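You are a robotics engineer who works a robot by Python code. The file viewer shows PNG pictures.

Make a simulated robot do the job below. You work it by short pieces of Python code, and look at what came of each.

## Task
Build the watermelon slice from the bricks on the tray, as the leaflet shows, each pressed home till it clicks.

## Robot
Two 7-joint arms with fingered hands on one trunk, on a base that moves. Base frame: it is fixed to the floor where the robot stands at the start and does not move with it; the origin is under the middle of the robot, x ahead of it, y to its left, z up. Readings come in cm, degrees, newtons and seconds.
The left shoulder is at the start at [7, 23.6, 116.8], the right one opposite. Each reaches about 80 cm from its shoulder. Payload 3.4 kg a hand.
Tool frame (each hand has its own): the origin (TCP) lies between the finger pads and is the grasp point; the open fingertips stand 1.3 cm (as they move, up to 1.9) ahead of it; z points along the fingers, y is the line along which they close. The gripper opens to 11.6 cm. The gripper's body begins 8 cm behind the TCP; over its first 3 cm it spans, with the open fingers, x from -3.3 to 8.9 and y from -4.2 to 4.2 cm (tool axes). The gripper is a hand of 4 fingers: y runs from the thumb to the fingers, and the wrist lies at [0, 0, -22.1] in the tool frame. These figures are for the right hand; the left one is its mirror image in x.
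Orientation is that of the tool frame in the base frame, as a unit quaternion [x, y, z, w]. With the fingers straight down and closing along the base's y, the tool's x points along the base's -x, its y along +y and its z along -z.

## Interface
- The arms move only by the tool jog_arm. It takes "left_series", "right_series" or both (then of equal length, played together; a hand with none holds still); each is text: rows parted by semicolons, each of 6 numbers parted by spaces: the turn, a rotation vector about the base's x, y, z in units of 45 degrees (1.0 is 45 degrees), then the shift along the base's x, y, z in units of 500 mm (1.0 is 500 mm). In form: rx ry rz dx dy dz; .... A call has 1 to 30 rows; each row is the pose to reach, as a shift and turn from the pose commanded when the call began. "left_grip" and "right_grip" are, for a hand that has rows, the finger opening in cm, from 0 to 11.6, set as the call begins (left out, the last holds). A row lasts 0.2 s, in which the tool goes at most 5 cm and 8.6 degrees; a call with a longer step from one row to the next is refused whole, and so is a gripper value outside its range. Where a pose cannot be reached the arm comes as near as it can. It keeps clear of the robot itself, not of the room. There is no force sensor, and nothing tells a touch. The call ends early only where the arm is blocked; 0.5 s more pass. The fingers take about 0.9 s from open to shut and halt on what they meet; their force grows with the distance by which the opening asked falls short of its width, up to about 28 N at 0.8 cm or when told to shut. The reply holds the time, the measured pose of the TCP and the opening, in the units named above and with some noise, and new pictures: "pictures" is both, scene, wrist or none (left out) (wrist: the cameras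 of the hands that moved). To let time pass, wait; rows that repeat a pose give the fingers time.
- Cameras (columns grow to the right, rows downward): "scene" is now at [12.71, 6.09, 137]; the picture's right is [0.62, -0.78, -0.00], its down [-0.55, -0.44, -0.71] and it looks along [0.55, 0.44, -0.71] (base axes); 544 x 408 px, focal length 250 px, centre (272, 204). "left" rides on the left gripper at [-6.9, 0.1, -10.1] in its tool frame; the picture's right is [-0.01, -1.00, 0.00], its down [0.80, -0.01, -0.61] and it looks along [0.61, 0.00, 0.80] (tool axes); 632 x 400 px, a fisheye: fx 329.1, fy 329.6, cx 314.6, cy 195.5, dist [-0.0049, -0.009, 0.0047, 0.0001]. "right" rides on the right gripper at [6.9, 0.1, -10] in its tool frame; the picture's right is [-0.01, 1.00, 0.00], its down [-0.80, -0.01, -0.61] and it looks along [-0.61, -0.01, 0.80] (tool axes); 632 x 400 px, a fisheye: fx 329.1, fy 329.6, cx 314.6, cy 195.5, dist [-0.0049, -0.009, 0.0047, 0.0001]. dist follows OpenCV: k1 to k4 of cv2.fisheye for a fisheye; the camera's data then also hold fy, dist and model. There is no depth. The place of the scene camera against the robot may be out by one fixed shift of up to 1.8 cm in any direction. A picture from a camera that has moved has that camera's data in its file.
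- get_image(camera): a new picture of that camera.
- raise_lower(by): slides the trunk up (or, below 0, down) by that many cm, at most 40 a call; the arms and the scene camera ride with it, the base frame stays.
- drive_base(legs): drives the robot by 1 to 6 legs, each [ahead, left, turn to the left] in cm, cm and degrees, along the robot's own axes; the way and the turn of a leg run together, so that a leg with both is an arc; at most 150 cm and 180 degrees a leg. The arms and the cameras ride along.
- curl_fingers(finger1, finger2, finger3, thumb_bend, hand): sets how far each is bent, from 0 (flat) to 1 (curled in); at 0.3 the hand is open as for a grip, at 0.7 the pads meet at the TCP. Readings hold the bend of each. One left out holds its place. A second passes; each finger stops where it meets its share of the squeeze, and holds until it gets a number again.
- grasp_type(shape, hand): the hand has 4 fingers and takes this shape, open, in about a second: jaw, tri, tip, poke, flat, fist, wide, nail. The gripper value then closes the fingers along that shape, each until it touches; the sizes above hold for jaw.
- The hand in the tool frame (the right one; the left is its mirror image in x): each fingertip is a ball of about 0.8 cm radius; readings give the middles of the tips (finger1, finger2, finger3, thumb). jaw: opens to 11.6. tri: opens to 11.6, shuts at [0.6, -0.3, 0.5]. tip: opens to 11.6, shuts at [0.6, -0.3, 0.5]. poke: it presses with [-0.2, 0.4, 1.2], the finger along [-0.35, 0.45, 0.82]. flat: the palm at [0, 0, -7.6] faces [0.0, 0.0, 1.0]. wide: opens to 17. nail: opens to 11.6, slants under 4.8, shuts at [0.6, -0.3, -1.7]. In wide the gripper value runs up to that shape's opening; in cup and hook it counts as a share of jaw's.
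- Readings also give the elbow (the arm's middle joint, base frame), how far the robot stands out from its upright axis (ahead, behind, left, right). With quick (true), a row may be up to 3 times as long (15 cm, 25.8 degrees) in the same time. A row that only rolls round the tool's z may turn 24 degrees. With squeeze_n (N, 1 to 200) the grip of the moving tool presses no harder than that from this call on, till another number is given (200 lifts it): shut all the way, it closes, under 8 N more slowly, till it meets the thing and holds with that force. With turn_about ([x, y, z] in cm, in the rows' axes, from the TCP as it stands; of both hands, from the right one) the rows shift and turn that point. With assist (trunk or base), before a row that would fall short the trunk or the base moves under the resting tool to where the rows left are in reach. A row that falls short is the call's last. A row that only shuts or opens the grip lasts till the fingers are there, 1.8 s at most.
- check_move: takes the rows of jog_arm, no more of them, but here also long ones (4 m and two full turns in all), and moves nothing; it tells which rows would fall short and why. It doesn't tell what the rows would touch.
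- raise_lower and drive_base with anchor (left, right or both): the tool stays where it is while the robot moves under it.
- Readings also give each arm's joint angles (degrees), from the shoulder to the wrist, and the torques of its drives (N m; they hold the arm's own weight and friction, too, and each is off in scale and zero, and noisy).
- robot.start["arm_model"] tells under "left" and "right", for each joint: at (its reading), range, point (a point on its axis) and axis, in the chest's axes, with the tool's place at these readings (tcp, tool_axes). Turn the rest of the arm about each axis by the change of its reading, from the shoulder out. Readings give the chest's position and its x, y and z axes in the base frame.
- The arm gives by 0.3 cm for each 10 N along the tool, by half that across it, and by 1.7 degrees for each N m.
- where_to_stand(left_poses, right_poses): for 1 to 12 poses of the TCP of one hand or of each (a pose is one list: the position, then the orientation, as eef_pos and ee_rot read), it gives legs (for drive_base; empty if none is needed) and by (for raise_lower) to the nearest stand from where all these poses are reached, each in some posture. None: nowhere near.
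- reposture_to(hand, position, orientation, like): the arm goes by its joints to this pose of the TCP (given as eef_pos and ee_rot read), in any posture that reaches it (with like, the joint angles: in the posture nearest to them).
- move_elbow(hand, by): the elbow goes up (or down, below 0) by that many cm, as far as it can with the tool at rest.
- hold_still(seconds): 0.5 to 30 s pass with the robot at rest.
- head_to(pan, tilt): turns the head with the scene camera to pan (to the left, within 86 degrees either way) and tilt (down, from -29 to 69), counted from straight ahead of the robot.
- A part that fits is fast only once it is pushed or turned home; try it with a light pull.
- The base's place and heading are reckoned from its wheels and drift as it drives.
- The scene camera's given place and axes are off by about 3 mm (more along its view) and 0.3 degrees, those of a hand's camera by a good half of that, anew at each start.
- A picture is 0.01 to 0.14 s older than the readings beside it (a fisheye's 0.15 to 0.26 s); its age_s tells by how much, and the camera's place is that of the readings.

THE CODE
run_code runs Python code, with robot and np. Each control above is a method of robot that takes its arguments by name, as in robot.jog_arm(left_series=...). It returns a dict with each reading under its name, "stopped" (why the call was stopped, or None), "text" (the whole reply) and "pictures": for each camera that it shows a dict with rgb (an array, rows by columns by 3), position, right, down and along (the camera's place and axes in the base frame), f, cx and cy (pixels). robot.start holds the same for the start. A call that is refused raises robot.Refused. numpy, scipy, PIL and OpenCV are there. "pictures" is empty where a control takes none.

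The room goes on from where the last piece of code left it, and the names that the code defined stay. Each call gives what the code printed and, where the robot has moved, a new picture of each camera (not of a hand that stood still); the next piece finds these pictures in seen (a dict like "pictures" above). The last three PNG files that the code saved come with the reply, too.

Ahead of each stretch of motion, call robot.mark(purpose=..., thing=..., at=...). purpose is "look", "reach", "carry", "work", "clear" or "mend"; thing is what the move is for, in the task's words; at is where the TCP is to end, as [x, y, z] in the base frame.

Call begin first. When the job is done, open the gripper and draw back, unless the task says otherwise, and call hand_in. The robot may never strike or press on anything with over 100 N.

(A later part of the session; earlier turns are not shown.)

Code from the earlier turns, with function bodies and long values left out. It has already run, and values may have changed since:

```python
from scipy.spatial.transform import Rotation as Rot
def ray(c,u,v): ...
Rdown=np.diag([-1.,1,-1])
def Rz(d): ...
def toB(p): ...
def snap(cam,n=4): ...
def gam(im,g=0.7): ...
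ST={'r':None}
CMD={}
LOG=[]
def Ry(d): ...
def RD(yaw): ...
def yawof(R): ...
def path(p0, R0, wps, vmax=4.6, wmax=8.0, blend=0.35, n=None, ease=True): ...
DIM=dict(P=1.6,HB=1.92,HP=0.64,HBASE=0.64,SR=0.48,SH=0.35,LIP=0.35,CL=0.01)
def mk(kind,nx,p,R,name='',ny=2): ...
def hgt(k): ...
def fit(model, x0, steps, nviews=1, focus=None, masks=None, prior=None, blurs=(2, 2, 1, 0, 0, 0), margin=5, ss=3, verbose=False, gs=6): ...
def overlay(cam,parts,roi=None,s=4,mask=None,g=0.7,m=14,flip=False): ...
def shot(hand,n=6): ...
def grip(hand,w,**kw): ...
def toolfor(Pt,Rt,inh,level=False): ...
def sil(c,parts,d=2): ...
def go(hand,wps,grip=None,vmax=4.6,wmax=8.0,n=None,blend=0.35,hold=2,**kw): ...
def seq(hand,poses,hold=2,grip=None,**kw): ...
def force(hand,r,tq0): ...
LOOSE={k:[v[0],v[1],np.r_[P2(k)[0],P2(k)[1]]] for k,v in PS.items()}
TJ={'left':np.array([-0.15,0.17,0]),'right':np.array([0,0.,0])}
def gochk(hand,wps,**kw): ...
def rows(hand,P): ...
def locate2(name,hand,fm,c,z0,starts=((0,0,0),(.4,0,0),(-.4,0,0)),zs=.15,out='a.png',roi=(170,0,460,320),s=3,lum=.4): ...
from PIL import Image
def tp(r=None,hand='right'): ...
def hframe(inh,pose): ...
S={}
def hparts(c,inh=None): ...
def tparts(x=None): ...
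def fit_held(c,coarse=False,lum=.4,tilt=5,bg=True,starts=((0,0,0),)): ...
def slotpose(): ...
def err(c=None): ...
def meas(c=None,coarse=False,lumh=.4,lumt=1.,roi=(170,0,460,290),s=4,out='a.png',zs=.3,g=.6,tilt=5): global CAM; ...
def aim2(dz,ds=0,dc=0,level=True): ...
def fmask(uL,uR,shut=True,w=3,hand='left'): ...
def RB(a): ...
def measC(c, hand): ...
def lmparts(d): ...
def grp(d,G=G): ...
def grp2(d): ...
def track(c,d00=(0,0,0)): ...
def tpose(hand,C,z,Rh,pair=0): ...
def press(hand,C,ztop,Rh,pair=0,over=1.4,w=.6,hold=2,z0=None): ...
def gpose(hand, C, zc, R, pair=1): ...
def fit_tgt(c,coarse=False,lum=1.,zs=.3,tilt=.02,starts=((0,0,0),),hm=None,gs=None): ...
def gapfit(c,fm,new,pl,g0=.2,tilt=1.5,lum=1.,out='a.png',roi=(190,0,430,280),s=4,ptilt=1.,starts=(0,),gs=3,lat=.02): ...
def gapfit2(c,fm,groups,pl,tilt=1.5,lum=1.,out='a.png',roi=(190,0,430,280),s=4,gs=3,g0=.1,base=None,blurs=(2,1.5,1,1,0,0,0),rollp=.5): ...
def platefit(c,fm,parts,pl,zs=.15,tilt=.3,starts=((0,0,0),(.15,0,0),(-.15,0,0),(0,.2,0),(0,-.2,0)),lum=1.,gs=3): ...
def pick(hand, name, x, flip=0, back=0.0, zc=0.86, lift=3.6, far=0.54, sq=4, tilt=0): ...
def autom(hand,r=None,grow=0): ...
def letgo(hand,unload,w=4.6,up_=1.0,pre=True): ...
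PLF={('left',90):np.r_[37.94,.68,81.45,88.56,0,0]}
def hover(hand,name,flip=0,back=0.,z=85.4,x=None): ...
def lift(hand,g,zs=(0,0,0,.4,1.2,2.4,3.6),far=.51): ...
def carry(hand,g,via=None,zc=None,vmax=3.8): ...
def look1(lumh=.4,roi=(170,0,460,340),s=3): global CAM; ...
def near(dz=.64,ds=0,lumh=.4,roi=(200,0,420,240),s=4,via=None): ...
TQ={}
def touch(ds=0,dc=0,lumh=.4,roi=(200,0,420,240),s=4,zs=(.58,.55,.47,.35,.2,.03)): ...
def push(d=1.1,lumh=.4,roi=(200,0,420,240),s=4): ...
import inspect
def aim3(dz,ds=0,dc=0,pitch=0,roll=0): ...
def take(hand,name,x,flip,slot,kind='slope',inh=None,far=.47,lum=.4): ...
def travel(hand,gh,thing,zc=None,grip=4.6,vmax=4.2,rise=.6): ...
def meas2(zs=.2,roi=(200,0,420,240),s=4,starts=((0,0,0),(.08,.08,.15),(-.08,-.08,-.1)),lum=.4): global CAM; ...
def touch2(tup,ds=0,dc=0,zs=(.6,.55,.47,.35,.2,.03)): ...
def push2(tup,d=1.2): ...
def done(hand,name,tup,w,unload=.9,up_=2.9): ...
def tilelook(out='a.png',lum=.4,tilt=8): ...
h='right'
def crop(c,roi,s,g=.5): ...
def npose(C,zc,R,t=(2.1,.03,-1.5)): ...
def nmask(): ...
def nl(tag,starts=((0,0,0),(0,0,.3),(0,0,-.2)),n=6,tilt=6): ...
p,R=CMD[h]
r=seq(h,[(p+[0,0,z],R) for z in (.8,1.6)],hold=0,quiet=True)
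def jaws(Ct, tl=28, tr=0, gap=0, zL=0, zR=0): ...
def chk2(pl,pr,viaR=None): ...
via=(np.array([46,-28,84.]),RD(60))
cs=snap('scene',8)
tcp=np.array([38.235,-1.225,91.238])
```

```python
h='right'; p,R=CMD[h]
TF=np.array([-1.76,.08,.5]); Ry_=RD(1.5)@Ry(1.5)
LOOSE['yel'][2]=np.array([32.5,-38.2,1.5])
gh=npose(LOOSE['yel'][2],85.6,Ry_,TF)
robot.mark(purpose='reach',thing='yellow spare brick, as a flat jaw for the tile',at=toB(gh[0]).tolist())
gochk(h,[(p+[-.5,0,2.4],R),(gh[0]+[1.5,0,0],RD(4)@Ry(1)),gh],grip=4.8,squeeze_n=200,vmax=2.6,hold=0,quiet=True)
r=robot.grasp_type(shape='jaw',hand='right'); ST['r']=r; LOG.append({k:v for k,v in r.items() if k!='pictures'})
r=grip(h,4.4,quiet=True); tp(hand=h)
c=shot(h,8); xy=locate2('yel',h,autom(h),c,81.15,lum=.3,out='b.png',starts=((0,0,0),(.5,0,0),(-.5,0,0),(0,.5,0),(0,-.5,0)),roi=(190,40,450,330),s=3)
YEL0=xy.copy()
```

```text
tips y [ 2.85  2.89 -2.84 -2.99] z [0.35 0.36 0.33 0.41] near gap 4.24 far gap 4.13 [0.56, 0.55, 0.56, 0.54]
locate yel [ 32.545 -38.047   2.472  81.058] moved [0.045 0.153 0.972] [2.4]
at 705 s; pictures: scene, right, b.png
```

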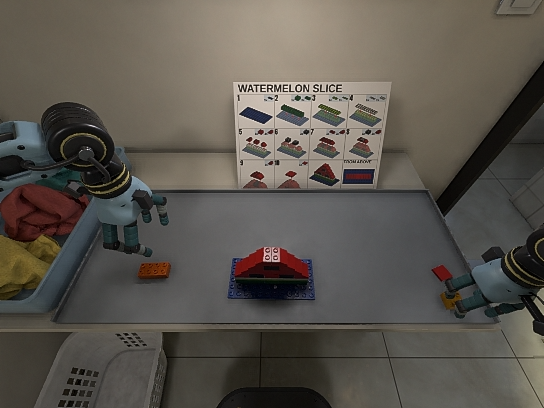

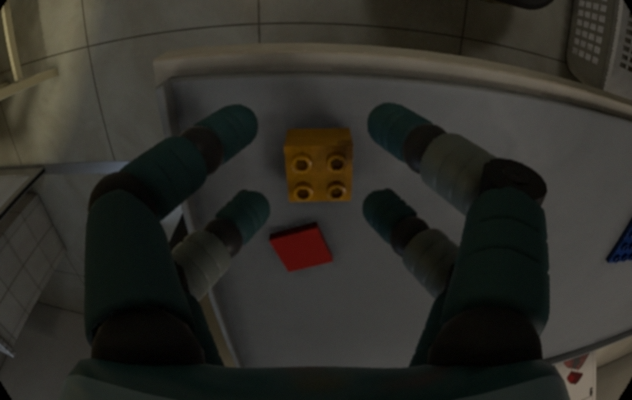

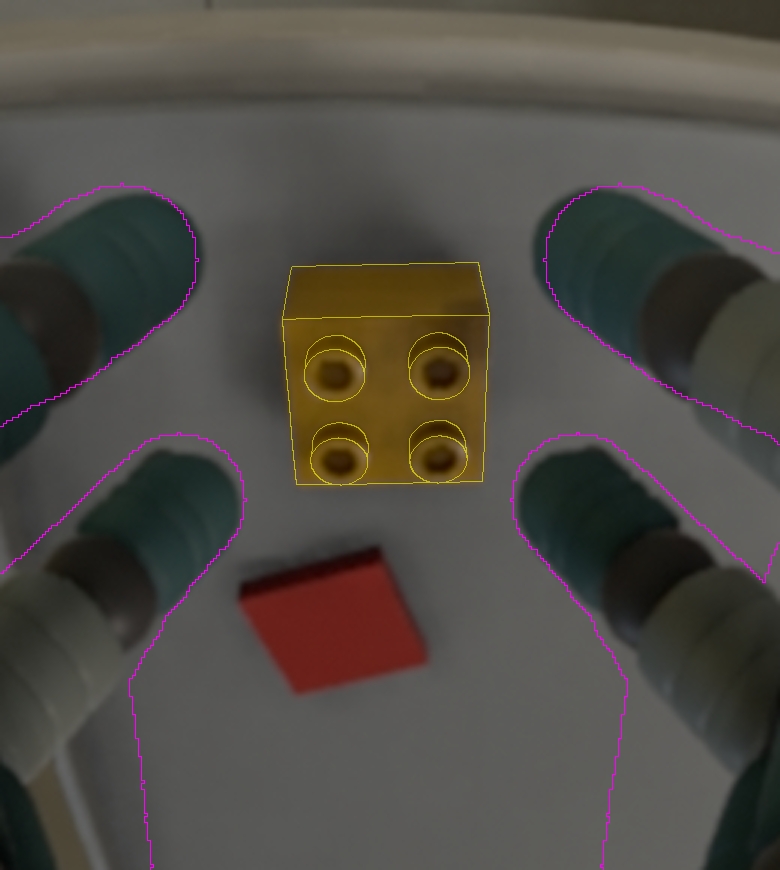

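```python
LOOSE['tile'][2]=np.array([39.06,-39.25,20.5])
xt=locate2('tile',h,autom(h),c,81.1,lum=.3,out=None,starts=((0,0,0),(.3,0,0),(-.3,0,0)),zs=.05)
Ry_=RD(xy[2])@Ry(1.5); gY=npose(xy,81.06+.92,Ry_,TF)
go(h,[(np.r_[gY[0][:2],84.4],Ry_),gY],vmax=1.6,hold=1,grip=4.8,quiet=True); tp(hand=h)
grip(h,0,squeeze_n=4,quiet=True); tp(hand=h)
robot.mark(purpose='carry',thing='yellow spare brick, as a flat jaw for the tile',at=toB(gY[0]+[3,-2,0]).tolist())
seq(h,[(gY[0]+[0,0,z],Ry_) for z in (0,0,0,.15,.3)],hold=0,grip=0,squeeze_n=200,quiet=True); tp(hand=h)
r=robot.curl_fingers(hand=h,finger1=.5,thumb_bend=.5); ST['r']=r; LOG.append({k:v for k,v in r.items() if k!='pictures'}); tp(hand=h)
S.clear(); S.update(hand='right',held=[('yel','brick',2,0,0,False)],inh=np.array([-1.76,.08,1.42,0,-1.5,0.]),tp='model',tx=np.array(PLF['right',90],float),slot=(0,10.88,True))
c=shot(h,8); S['fm']=autom(h); f=fit_held(c,True,bg=False); print(f['x'],f['rms'],f['sd']); INHY=f['x'].copy()
Image.fromarray(overlay(c,hparts(c)+[mk('tile',2,[xt[0],xt[1],xt[3]],xt[2])],roi=(190,90,450,340),s=4,mask=S['fm'],g=.6)).save('a.png')
```

```text
locate tile [ 38.97  -38.985  21.107  81.111] moved [-0.09   0.265  0.607] [1.2]
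   tips y [ 3.15  3.23 -3.19 -3.23] z [0.49 0.48 0.41 0.38] near gap 4.78 far gap 4.82 [0.53, 0.54, 0.54, 0.53]
   tips y [ 0.5   2.11 -2.3  -0.59] z [0.38 0.45 0.52 0.42] near gap -0.51 far gap 2.81 [0.71, 0.61, 0.6, 0.7]
   tips y [ 0.52  1.9  -2.23 -0.41] z [0.51 0.38 0.5  0.29] near gap -0.67 far gap 2.53 [0.72, 0.63, 0.61, 0.73]
   tips y [ 2.51  1.9  -2.23 -3.71] z [0.56 0.38 0.5  0.48] near gap 4.62 far gap 2.53 [0.58, 0.63, 0.61, 0.5]
[-1.881 -0.069  1.394  0.481 -2.205  0.256] [2.4] [0.014 0.008 0.014 0.205 0.136 0.164]
at 715 s; pictures: scene, right, a.png
```

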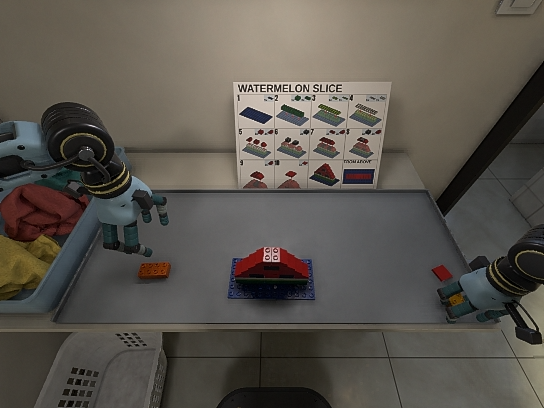

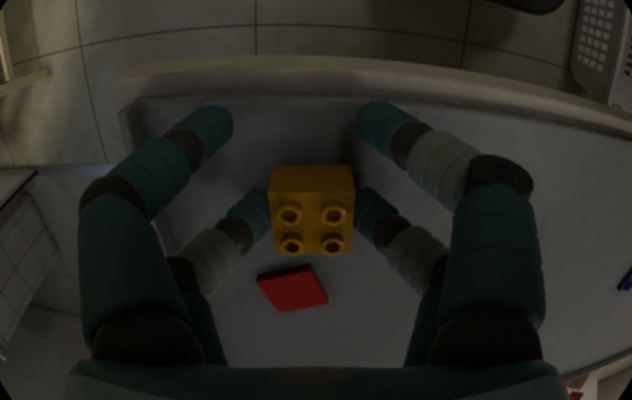

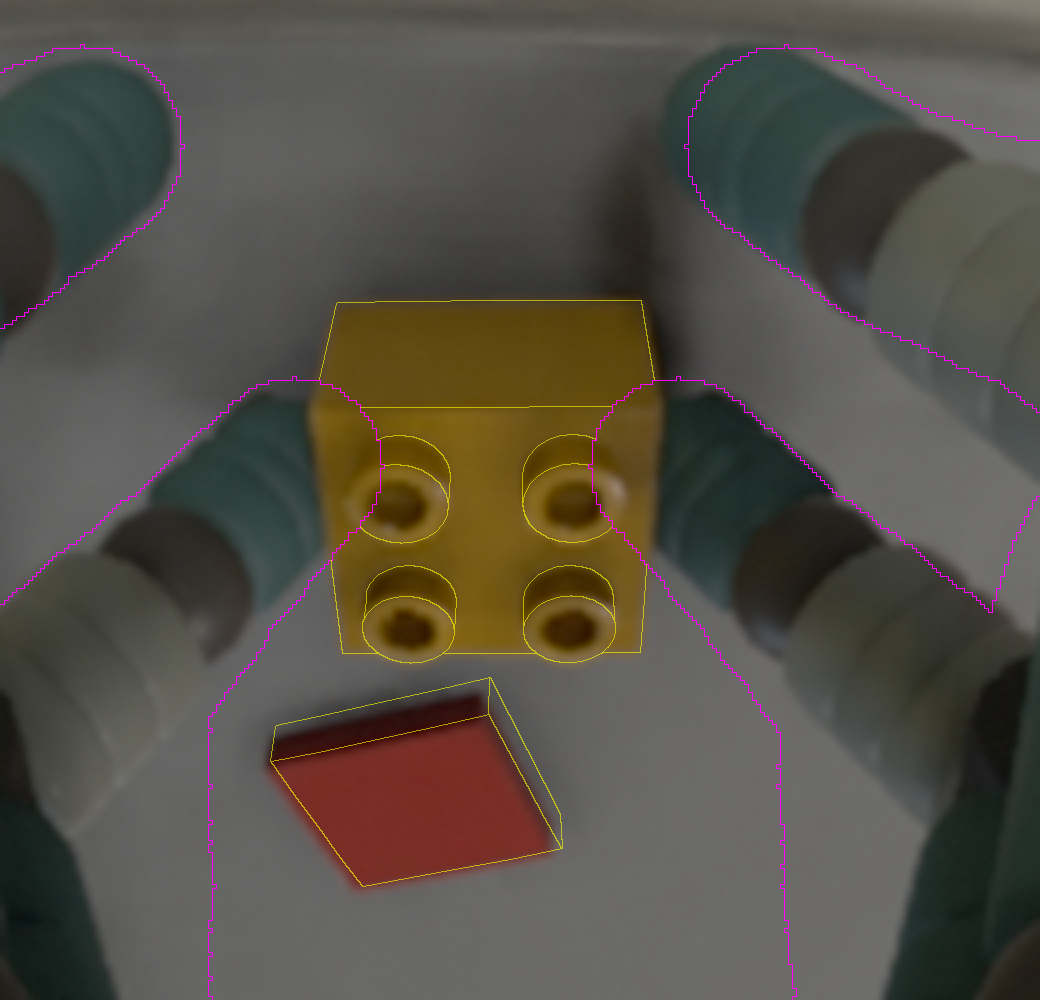

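```python
c=shot(h,16); CT=c
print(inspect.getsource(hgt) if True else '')
```

```text
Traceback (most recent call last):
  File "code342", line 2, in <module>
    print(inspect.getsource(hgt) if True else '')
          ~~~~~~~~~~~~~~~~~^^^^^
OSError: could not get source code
at 715 s; pictures: none, as the robot has not moved
```

```python
Image.fromarray(crop(CT,(245,250,345,320),12,g=.45)).save('a.png')
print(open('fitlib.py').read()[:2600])
```

```text
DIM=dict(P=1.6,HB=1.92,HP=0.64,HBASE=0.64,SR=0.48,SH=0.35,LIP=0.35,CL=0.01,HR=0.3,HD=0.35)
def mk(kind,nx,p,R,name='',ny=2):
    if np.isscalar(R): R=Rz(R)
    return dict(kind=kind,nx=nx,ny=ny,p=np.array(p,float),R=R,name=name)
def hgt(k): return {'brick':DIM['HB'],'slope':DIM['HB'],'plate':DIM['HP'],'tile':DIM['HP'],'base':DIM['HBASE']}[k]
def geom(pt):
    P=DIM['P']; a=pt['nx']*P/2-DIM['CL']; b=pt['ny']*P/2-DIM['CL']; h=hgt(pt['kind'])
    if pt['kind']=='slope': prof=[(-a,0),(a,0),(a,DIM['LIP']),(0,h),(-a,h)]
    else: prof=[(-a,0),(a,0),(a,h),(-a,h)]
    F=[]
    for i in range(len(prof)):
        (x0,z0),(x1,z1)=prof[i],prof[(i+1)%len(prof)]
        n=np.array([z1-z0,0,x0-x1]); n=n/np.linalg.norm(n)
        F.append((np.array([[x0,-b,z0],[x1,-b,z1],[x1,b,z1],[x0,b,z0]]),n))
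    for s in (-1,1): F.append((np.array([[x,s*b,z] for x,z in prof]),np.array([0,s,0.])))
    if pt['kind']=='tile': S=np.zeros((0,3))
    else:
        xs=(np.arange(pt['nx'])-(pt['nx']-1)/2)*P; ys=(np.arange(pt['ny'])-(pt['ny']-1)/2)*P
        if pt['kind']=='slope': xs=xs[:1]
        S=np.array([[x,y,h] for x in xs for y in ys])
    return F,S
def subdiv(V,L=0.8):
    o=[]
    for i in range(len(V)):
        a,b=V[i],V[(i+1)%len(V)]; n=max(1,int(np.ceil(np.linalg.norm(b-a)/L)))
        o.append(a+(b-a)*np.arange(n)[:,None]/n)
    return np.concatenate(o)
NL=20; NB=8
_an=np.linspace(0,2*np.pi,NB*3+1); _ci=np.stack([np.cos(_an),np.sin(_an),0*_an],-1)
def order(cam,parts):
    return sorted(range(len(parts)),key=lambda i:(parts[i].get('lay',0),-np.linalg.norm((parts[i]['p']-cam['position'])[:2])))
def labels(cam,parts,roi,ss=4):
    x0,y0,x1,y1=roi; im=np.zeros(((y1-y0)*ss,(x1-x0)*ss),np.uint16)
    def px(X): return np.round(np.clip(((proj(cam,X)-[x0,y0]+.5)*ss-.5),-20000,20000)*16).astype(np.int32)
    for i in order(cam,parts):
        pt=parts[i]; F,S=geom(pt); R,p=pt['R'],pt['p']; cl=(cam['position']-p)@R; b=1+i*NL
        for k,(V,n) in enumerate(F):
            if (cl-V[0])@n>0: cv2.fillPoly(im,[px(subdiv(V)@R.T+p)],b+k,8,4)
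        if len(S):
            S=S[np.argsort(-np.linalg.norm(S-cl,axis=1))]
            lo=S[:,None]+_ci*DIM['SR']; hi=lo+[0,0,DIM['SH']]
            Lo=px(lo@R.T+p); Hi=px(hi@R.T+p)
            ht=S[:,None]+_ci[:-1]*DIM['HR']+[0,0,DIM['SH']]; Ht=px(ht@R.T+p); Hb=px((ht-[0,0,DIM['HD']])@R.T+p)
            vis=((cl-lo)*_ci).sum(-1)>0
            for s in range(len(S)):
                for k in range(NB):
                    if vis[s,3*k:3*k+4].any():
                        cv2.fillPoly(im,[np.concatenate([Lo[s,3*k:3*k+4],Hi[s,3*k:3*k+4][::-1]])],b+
at 715 s; pictures: a.png
```

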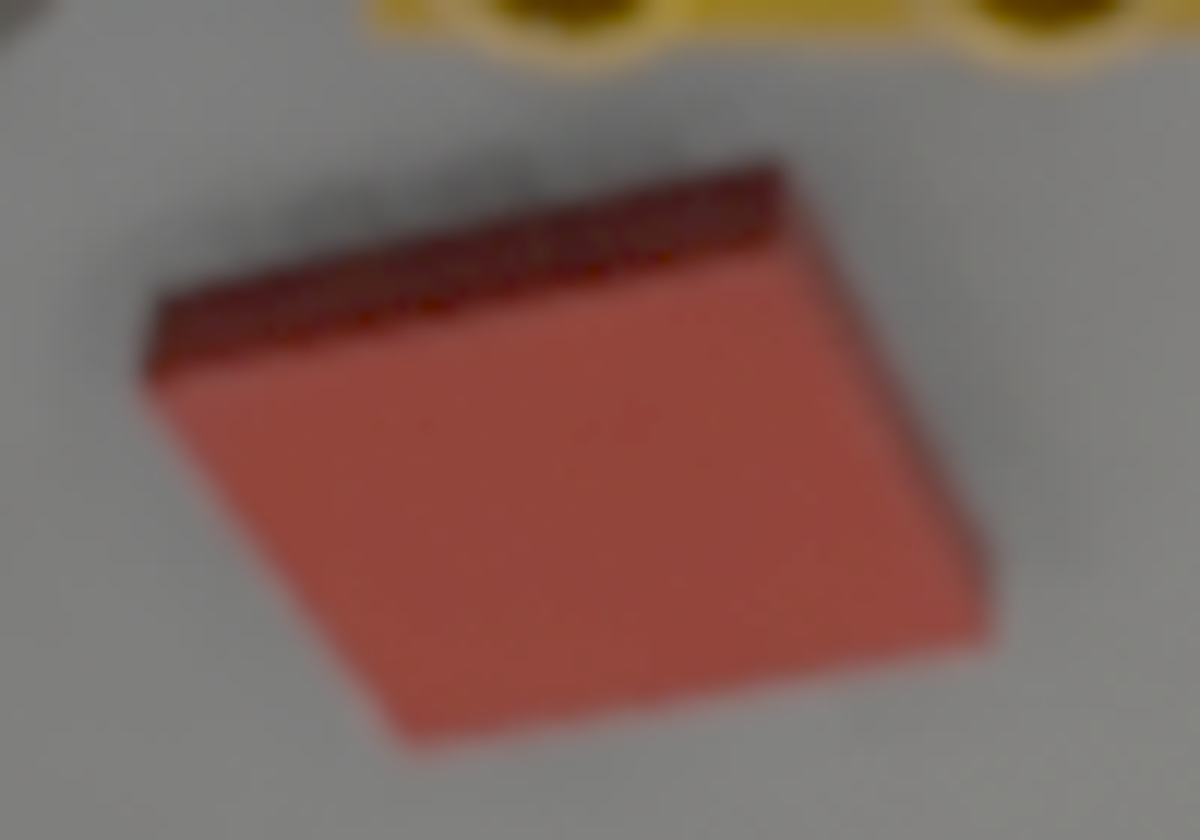

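```python
mk_=autom(h)|sil(CT,hparts(CT),3)
res_=[]
for hp in (.44,.5,.56,.6,.64,.7):
    DIM['HP']=hp
    f=fit(lambda y,v:(CT,[mk('tile',2,[y[0],y[1],y[3]],y[2])]),np.r_[39.05,-39.1,21,81.1+.64-hp],[.03,.03,.5,.05],masks=[mk_],blurs=(2,1,1,0,0,0),prior=[3,3,20,1],lum=1)
    print(hp,f['x'],np.array(f['rms']).round(3),f.get('cost'))
DIM['HP']=.64
print(f.keys())
```

```text
0.44 [ 38.871 -39.084  21.002  81.469] [4.2] None
0.5 [ 38.932 -39.09   20.687  81.366] [3.5] None
0.56 [ 39.117 -39.099  20.765  81.173] [3.3] None
0.6 [ 39.064 -39.099  20.763  81.18 ] [3.1] None
0.64 [ 39.148 -39.101  20.883  81.083] [3.1] None
0.7 [ 39.19  -39.108  20.693  80.997] [3.2] None
dict_keys(['x', 'sd', 'cov', 'dx', 'dbg', 'rms'])
at 715 s; pictures: none, as the robot has not moved
```

```python
r=robot.curl_fingers(hand=h,thumb_bend=.585); ST['r']=r; LOG.append({k:v for k,v in r.items() if k!='pictures'}); tp(hand=h)
c=shot(h,8); S['fm']=autom(h); f=fit_held(c,False,bg=False); print(f['x'],f['rms']); INHY=(INHY+f['x'])/2
def jawR(C,psi,zb,gap=0,lean=1.5,inh=None):
    inh=INHY if inh is None else inh
    Rj=Rz(psi)@Ry(-lean); e=np.r_[C[:2],zb]-Rz(psi)[:,0]*(1.585+gap)
    return toolfor(e-Rj[:,0]*1.585,Rj,inh)
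C0=np.array([39.12,-39.1]); ps0=20.85; rad=14.5; ZB=81.08+.3
def arc(ps): return C0+rad*np.array([np.sin(np.radians(ps))-np.sin(np.radians(ps0)),np.cos(np.radians(ps0))-np.cos(np.radians(ps))])
print(arc(55),arc(90))
robot.mark(purpose='work',thing='red tile',at=toB(jawR(np.array([48.5,-2]),90,ZB)[0]).tolist())
TQ[h]=np.array(LOG[-1][h+'_joint torques'])
P=path(*CMD[h],[jawR(C0,ps0,ZB,gap=1.3),jawR(C0,ps0,ZB,gap=.2)],.8,6,.3,None)
P+=[jawR(arc(ps),ps,ZB) for ps in (21.5,23.5,26.5,30,34,38,42,46,49,50.5,51)]
print(len(P),robot.check_move(right_series=rows(h,P+[jawR(arc(90),90,ZB),jawR(np.array([48.5,-2]),90,ZB)]))['text'][:200])
r=seq(h,P,hold=2,quiet=True); tp(hand=h); print(force(h,r,TQ[h]))
def tfit(c,x0,extra=None,out='a.png',roi=(190,140,450,340),lum=.4,zs=.05,starts=((0,0),(.3,0),(-.3,0),(0,.3),(0,-.3))):
    m=autom('right')|sil(c,hparts(c),2); best=None
    if extra is not None: m=m|extra
    for d in starts:
        f=fit(lambda y,v:(c,[mk('tile',2,[y[0],y[1],y[3]],y[2])]),np.r_[x0[:2]+np.array(d),x0[2:4]],[.03,.03,.5,.05],masks=[m],blurs=(3,2,1,1,0,0),prior=[3,3,10,zs],lum=lum)
        if best is None or f['rms'][0]<best['rms'][0]: best=f
    y=best['x']; P,Rj=hframe(S['inh'],c['tool']); e=(np.r_[y[:2],y[3]]-P)@Rj
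    print('tile',y,best['rms'],'| in the yellow frame',e,'yaw diff %.1f'%(y[2]-yawof(Rj)))
    if out: Image.fromarray(overlay(c,[dict(mk('tile',2,[y[0],y[1],y[3]],y[2]),lay=0)]+hparts(c),roi=roi,s=4,g=.6)).save(out)
    return y
c=shot(h,8); S['fm']=autom(h); f=fit_held(c,False,bg=False); print(f['x'],f['rms'])
xt=tfit(c,np.r_[arc(51),51,81.08])
```

```text
tips y [ 3.69  1.9  -2.23 -2.52] z [0.51 0.38 0.5  0.56] near gap 4.61 far gap 2.53 [0.5, 0.63, 0.61, 0.59]
[-1.89  -0.07   1.405  0.441 -2.164  0.15 ] [2.1]
[ 45.837 -33.866] [ 48.459 -25.55 ]
19 every row is in reach
right fingertips at the last pose, as now bent (base frame): [[61.5, 37.6, 82.1], [62.1, 41.7, 82.2], [66.0, 42.9, 82.1], [67.4, 39.4, 82.2]]
   tips y [ 3.69  1.9  -2.23 -2.52] z [0.51 0.38 0.5  0.56] near gap 4.61 far gap 2.53 [0.5, 0.63, 0.61, 0.59]
(array([-3.822, -1.173, -4.846]), np.float64(-8.246341588918987))
[-1.864 -0.048  1.358  1.189 -2.354  0.229] [3.9]
tile [ 45.104 -34.711  51.279  81.105] [1.1] | in the yellow frame [ 3.075  0.046 -0.366] yaw diff 180.3
at 720 s; pictures: scene, right, a.png
```

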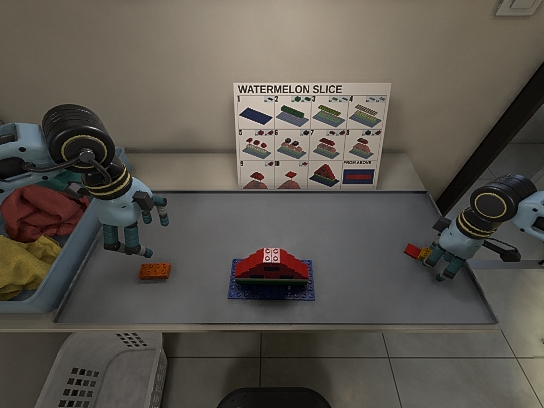

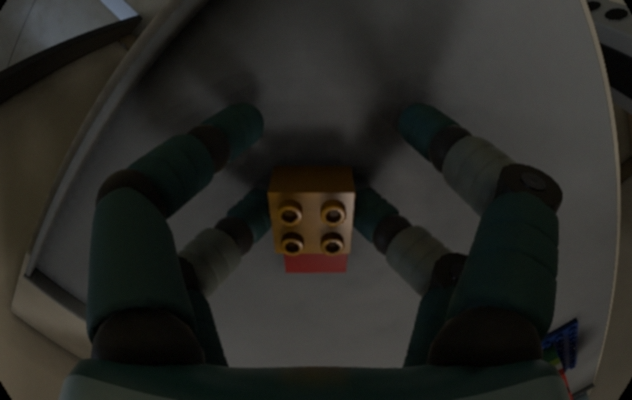

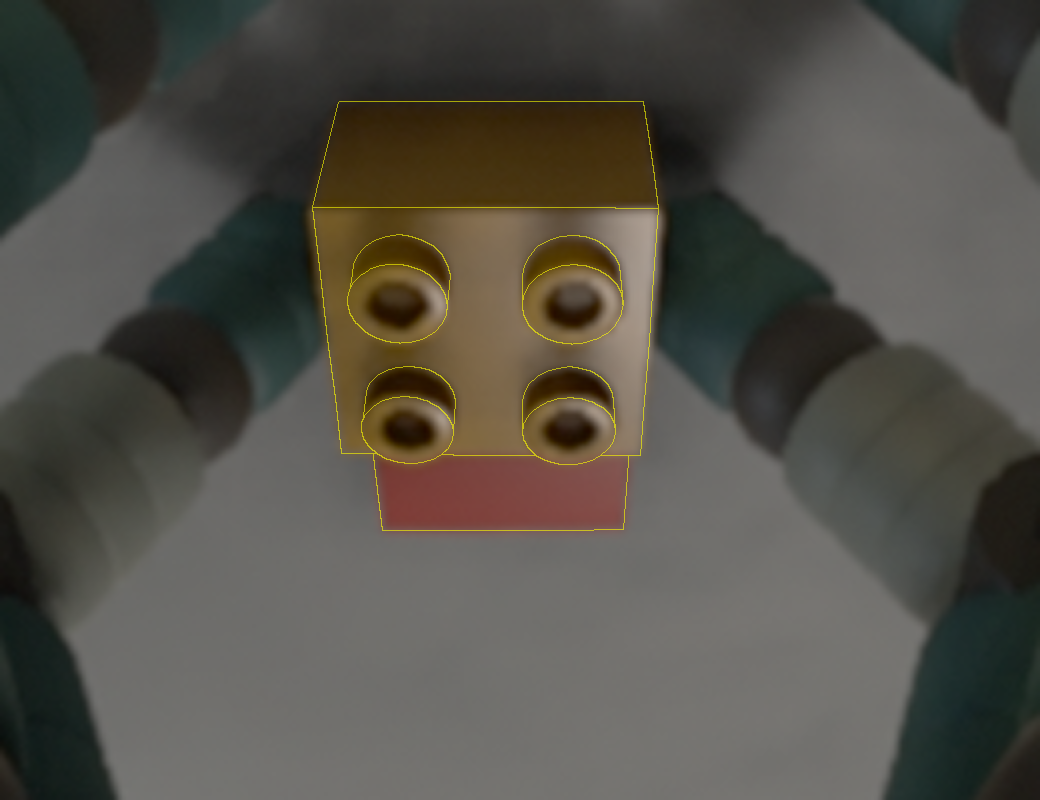

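```python
C0=xt[:2].copy()+Rz(51)[:2,0]*.09; ps0=51; rad=18.8
P=[jawR(arc(ps),ps,ZB) for ps in (51.8,53.8,57,61,65.5,70,74.5,79,83.5,87.5,90)]
E=arc(90); ys=np.r_[np.arange(E[1]+1.6,-4.2,1.7)]
P+=[jawR(np.array([E[0],y]),90,ZB) for y in list(ys)+[ys[-1]+d for d in (1.25,2.05,2.5,2.7)]]
CM=np.array([E[0],ys[-1]+2.7]); print(len(P),CM)
r=seq(h,P,hold=2,quiet=True); tp(hand=h)
c=shot(h,8); S['fm']=autom(h); f=fit_held(c,False,bg=False); print(f['x'],f['rms'])
xt=tfit(c,np.r_[CM,90,81.08])
SR_=dict(S)
LOOSE['org'][2]=np.array([39.6,27.9,92.5])
TL=8
def opose(x,zc,off=.55):
    R=RD(x[2])@Ry(TL); return gpose('left',x[:2]+Rz(x[2])[:2,0]*off,zc,R,pair=0)
gh=opose(LOOSE['org'][2],85.3)
robot.mark(purpose='reach',thing='orange spare brick, as a flat jaw for the tile',at=toB(gh[0]).tolist())
gochk('left',[gh],grip=4.6,vmax=3,hold=3)
c=shot('left',8); xo=locate2('org','left',autom('left'),c,80.75,lum=.3,out='b.png',starts=((0,0,0),(.5,0,0),(-.5,0,0),(0,.5,0),(0,-.5,0)),roi=(170,0,460,290))
ORG0=xo.copy()
```

```text
26 [49.35 -1.51]
   tips y [ 3.69  1.9  -2.23 -2.52] z [0.51 0.38 0.5  0.56] near gap 4.61 far gap 2.53 [0.5, 0.63, 0.61, 0.59]
[-1.911 -0.063  1.373  0.846 -3.953  0.207] [3.6]
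tile [49.433 -1.563 90.357 81.129] [1.2] | in the yellow frame [ 3.072 -0.093 -0.411] yaw diff 180.4
left t 728.4 cmd [39.749 28.378 85.816] yaw 92.5 dev [ 0.177  0.035 -0.106] [-0.2  0.2 -0.1] w 4.62 
   q [93.3, 75.1, -110.8, 117.9, -91.5, 68.3, 44.1] tq [8.25, -1.22, 5.78, -0.32, 0.15, -0.17, 0.17]
locate org [39.597 28.084 92.348 80.739] moved [-0.003  0.184 -0.152] [3.4]
at 728 s; pictures: scene, right, left, a.png, b.png
```

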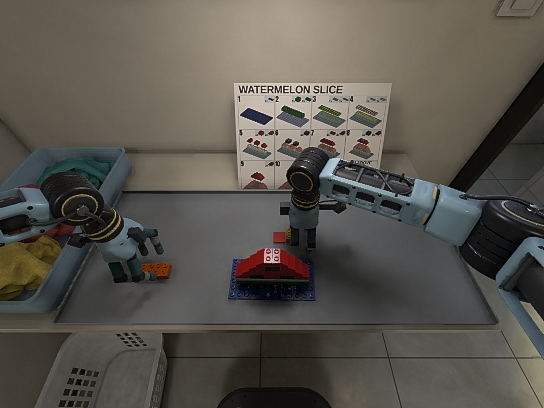

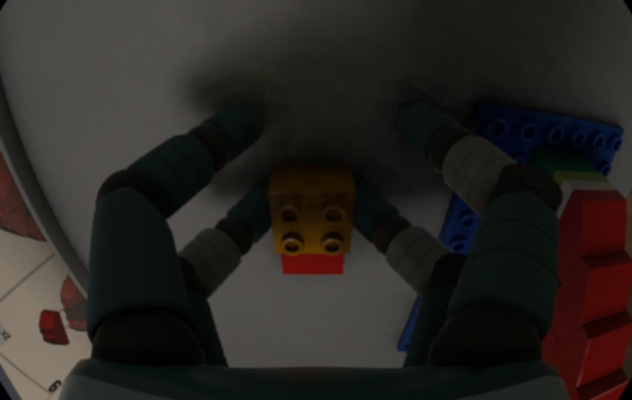

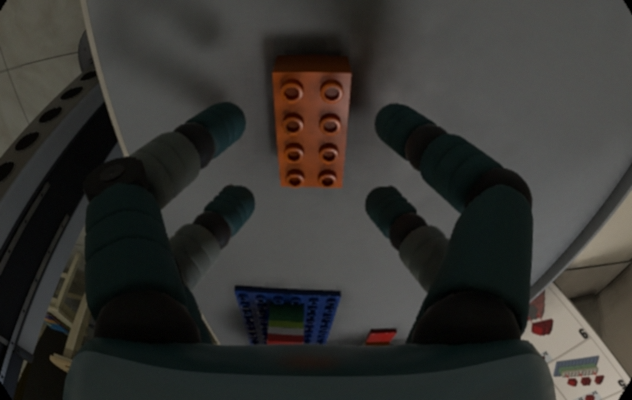

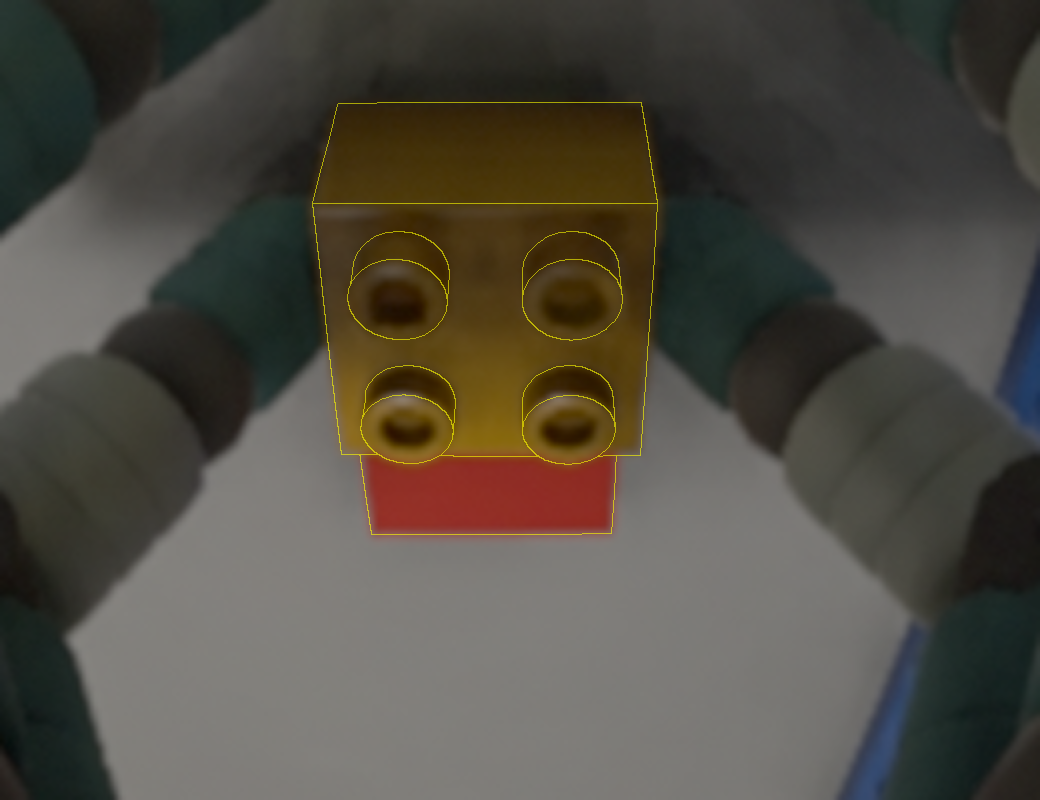

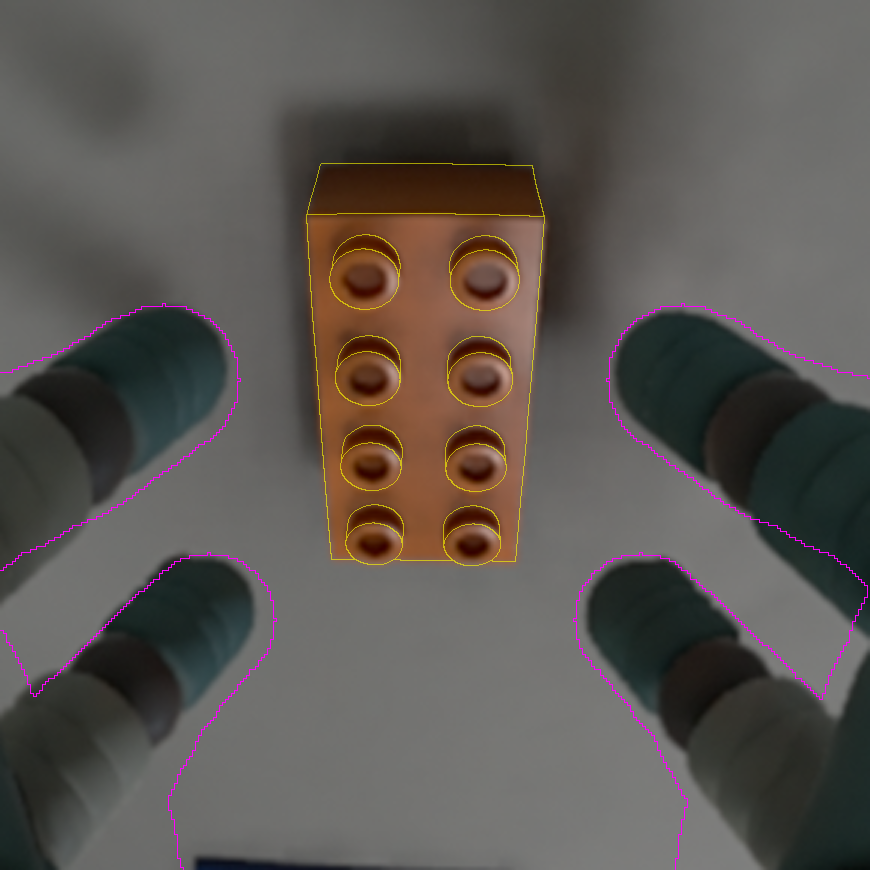

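```python
import inspect
c=shot('left',4)
Image.fromarray(c['rgb']).resize((1264,800)).save('a.png')
cs=snap('scene',3)
Image.fromarray(cs['rgb']).resize((1088,816)).save('b.png')
cr=shot('right',4)
Image.fromarray(cr['rgb']).resize((1264,800)).save('c.png')
print(xo,ORG0,TL,TJ)
print(opose(xo,xo[3]+1.12))
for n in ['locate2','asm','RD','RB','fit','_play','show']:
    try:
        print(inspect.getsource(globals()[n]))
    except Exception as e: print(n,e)
print(S)
```

```text
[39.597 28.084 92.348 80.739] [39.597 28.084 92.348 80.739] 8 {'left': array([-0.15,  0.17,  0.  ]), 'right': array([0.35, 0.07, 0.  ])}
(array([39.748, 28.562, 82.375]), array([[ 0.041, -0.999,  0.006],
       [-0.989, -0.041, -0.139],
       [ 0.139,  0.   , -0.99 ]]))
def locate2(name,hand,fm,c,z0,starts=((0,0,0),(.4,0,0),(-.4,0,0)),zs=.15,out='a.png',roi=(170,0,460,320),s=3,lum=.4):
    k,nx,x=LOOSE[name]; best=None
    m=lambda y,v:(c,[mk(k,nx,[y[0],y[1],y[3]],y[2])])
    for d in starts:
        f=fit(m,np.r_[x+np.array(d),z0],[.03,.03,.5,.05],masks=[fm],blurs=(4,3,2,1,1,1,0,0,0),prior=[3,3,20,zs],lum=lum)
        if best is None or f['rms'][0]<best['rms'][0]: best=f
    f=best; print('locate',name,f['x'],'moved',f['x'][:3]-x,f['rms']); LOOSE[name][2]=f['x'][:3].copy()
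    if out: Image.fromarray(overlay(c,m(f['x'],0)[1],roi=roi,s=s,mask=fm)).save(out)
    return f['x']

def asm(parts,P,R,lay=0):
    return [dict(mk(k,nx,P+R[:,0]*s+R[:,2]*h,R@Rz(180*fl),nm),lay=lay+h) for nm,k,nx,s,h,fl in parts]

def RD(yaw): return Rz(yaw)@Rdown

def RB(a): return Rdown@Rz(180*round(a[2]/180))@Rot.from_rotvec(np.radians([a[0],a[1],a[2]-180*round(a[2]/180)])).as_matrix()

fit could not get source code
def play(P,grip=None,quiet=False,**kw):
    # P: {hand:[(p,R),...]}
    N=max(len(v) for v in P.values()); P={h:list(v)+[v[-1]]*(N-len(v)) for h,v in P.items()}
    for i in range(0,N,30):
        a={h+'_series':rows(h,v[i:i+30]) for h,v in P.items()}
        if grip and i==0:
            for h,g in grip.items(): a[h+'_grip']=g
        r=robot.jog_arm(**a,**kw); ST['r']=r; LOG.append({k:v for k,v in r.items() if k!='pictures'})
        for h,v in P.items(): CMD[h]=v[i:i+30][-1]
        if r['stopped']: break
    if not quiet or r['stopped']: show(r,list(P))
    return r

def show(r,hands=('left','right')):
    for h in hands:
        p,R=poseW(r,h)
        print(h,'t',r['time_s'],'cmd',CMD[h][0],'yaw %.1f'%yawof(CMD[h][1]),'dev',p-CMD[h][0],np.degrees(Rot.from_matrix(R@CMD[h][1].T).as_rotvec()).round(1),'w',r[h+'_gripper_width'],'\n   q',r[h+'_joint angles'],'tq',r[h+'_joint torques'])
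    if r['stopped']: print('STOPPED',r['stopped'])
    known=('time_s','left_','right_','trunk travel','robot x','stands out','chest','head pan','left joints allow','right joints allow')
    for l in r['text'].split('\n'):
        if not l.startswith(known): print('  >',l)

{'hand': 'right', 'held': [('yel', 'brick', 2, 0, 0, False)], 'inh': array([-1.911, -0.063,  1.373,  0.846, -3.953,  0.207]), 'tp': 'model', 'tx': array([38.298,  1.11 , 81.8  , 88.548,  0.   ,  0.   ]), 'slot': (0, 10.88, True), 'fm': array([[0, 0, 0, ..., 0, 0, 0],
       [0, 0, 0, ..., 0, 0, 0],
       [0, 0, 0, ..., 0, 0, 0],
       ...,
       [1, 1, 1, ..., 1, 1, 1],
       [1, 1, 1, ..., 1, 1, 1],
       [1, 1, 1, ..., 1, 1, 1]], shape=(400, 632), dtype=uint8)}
at 728 s; pictures: a.png, b.png, c.png
```

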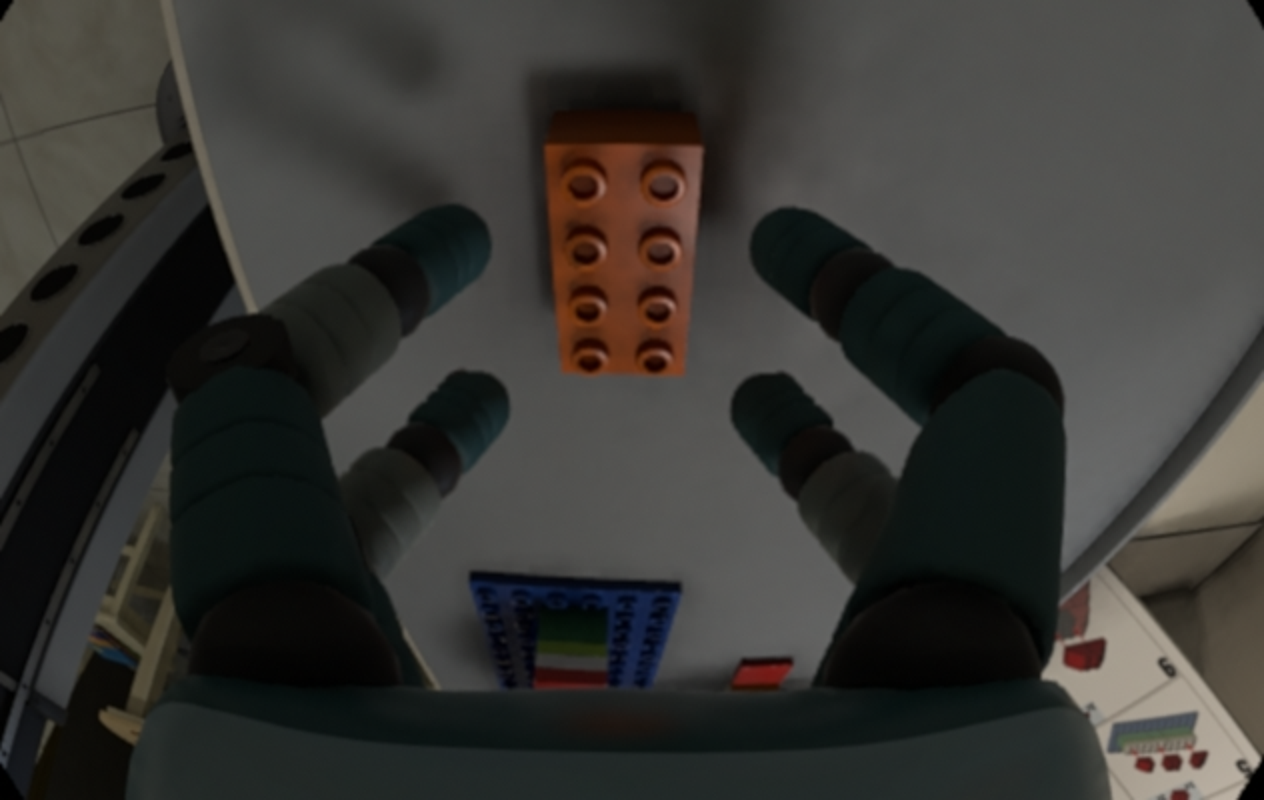

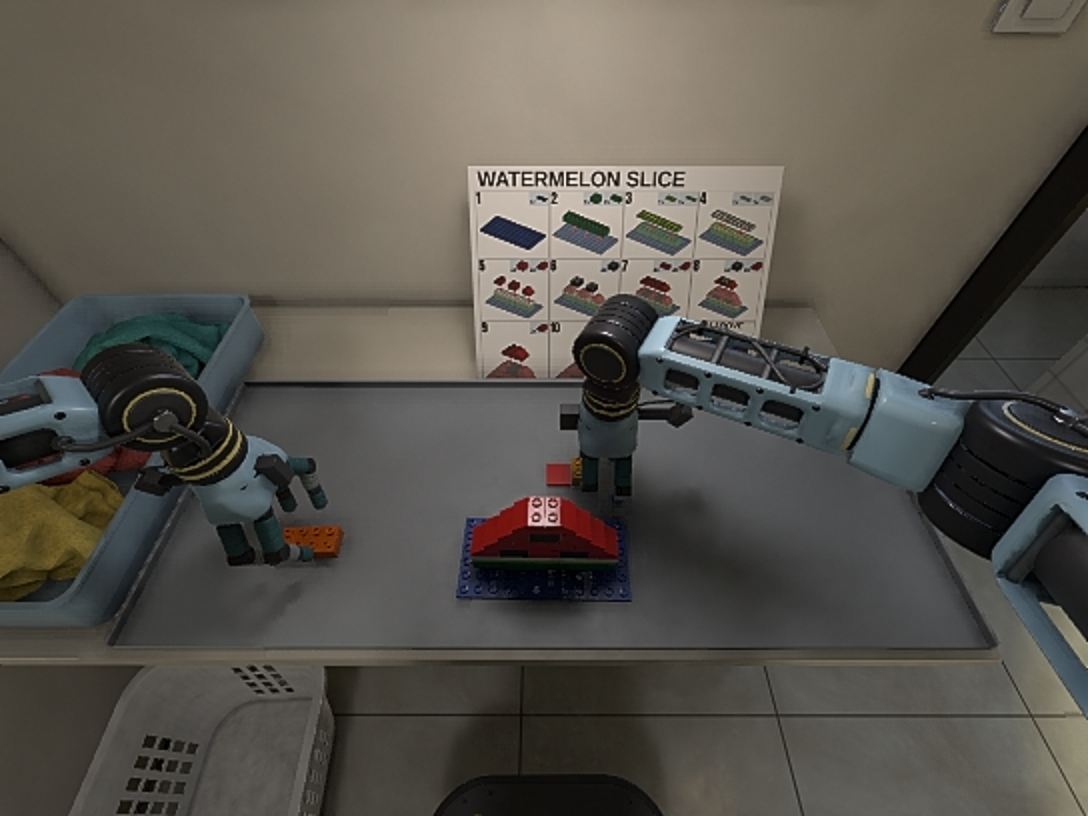

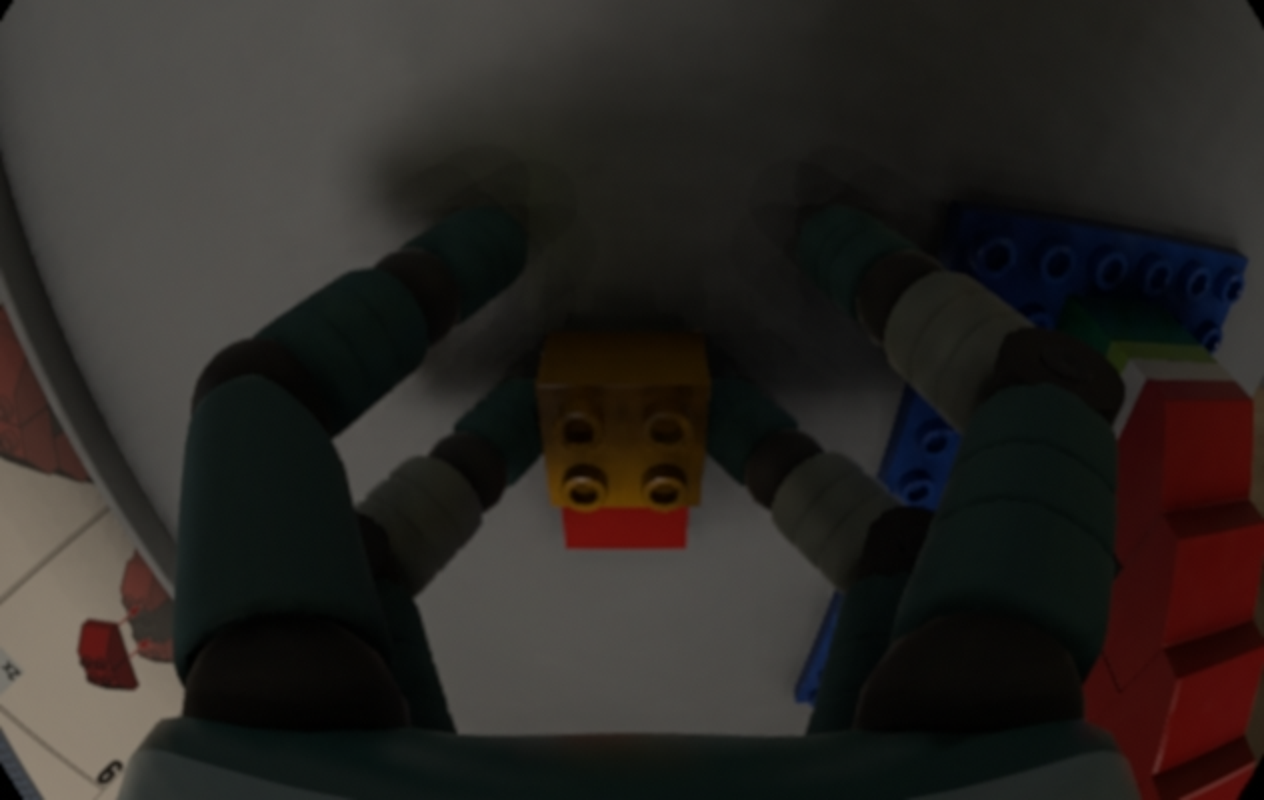

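```python
P_,Rj=hframe(S['inh'],cr['tool']); print('yellow',P_,'z axis',Rj[:,2],'x axis',Rj[:,0])
g=opose(xo,xo[3]+1.12)
robot.mark(purpose='reach',thing='spare orange brick (as a flat jaw for the tile)',at=toB(g[0]).tolist())
r=go('left',[g],vmax=2.0,hold=2)
TQ['left']=np.array(r['left_joint torques'])
r=grip('left',0,squeeze_n=5); tp(r,'left')
r=grip('left',0,squeeze_n=200); tp(r,'left')
print(force('left',r,TQ['left']))
c=shot('left',5)
SL_={'hand':'left','held':[('org','brick',4,0,0,False)],'tp':'model','tx':PLF['left',90].copy(),'slot':(0,10.88,True)}
Ro=Rz(xo[2]); p,R=c['tool']
print('in hand exp',(np.r_[xo[:2],xo[3]]-p)@R, np.degrees(Rot.from_matrix(Rdown.T@R.T@Ro).as_rotvec()))
Image.fromarray(c['rgb']).resize((1264,800)).save('a.png')
```

```text
yellow [49.343 -4.653 81.365] z axis [ 0.007 -0.057  0.998] x axis [0.    0.998 0.057]
left t 729.4 cmd [39.748 28.562 82.375] yaw 92.3 dev [-0.047 -0.029  0.085] [-0.2  0.2  0. ] w 4.62 
   q [89.2, 73.3, -112.4, 115.4, -94.2, 63.6, 43.9] tq [7.5, 0.32, 4.46, -0.02, 0.01, -0.05, 0.15]
left t 730.3 cmd [39.748 28.562 82.375] yaw 92.3 dev [-0.121  0.035  0.155] [-0.   0.4  0.2] w 3.18 
   q [89.2, 73.2, -112.3, 115.3, -94.2, 63.9, 44.0] tq [7.49, -1.0, 4.86, -0.6, -0.16, -0.64, 0.09]
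   tips y [ 2.87  2.37 -2.34 -2.31] z [0.53 0.42 0.56 0.48] near gap 3.58 far gap 3.11 [0.56, 0.6, 0.6, 0.59]
left t 731.1 cmd [39.748 28.562 82.375] yaw 92.3 dev [0.026 0.074 0.065] [-0.1  0.3  0. ] w 2.79 
   q [89.1, 73.1, -112.4, 115.3, -94.3, 63.7, 44.0] tq [7.67, -0.35, 4.51, -0.18, 0.17, -0.27, 0.09]
   tips y [ 2.22  2.1  -2.05 -1.86] z [0.37 0.38 0.35 0.32] near gap 2.48 far gap 2.55 [0.61, 0.61, 0.62, 0.61]
(array([-1.442,  1.241,  1.419]), np.float64(-0.3073900297232754))
in hand exp [0.239 0.17  1.686] [-0. -8.  0.]
at 731 s; pictures: scene, left, a.png
```

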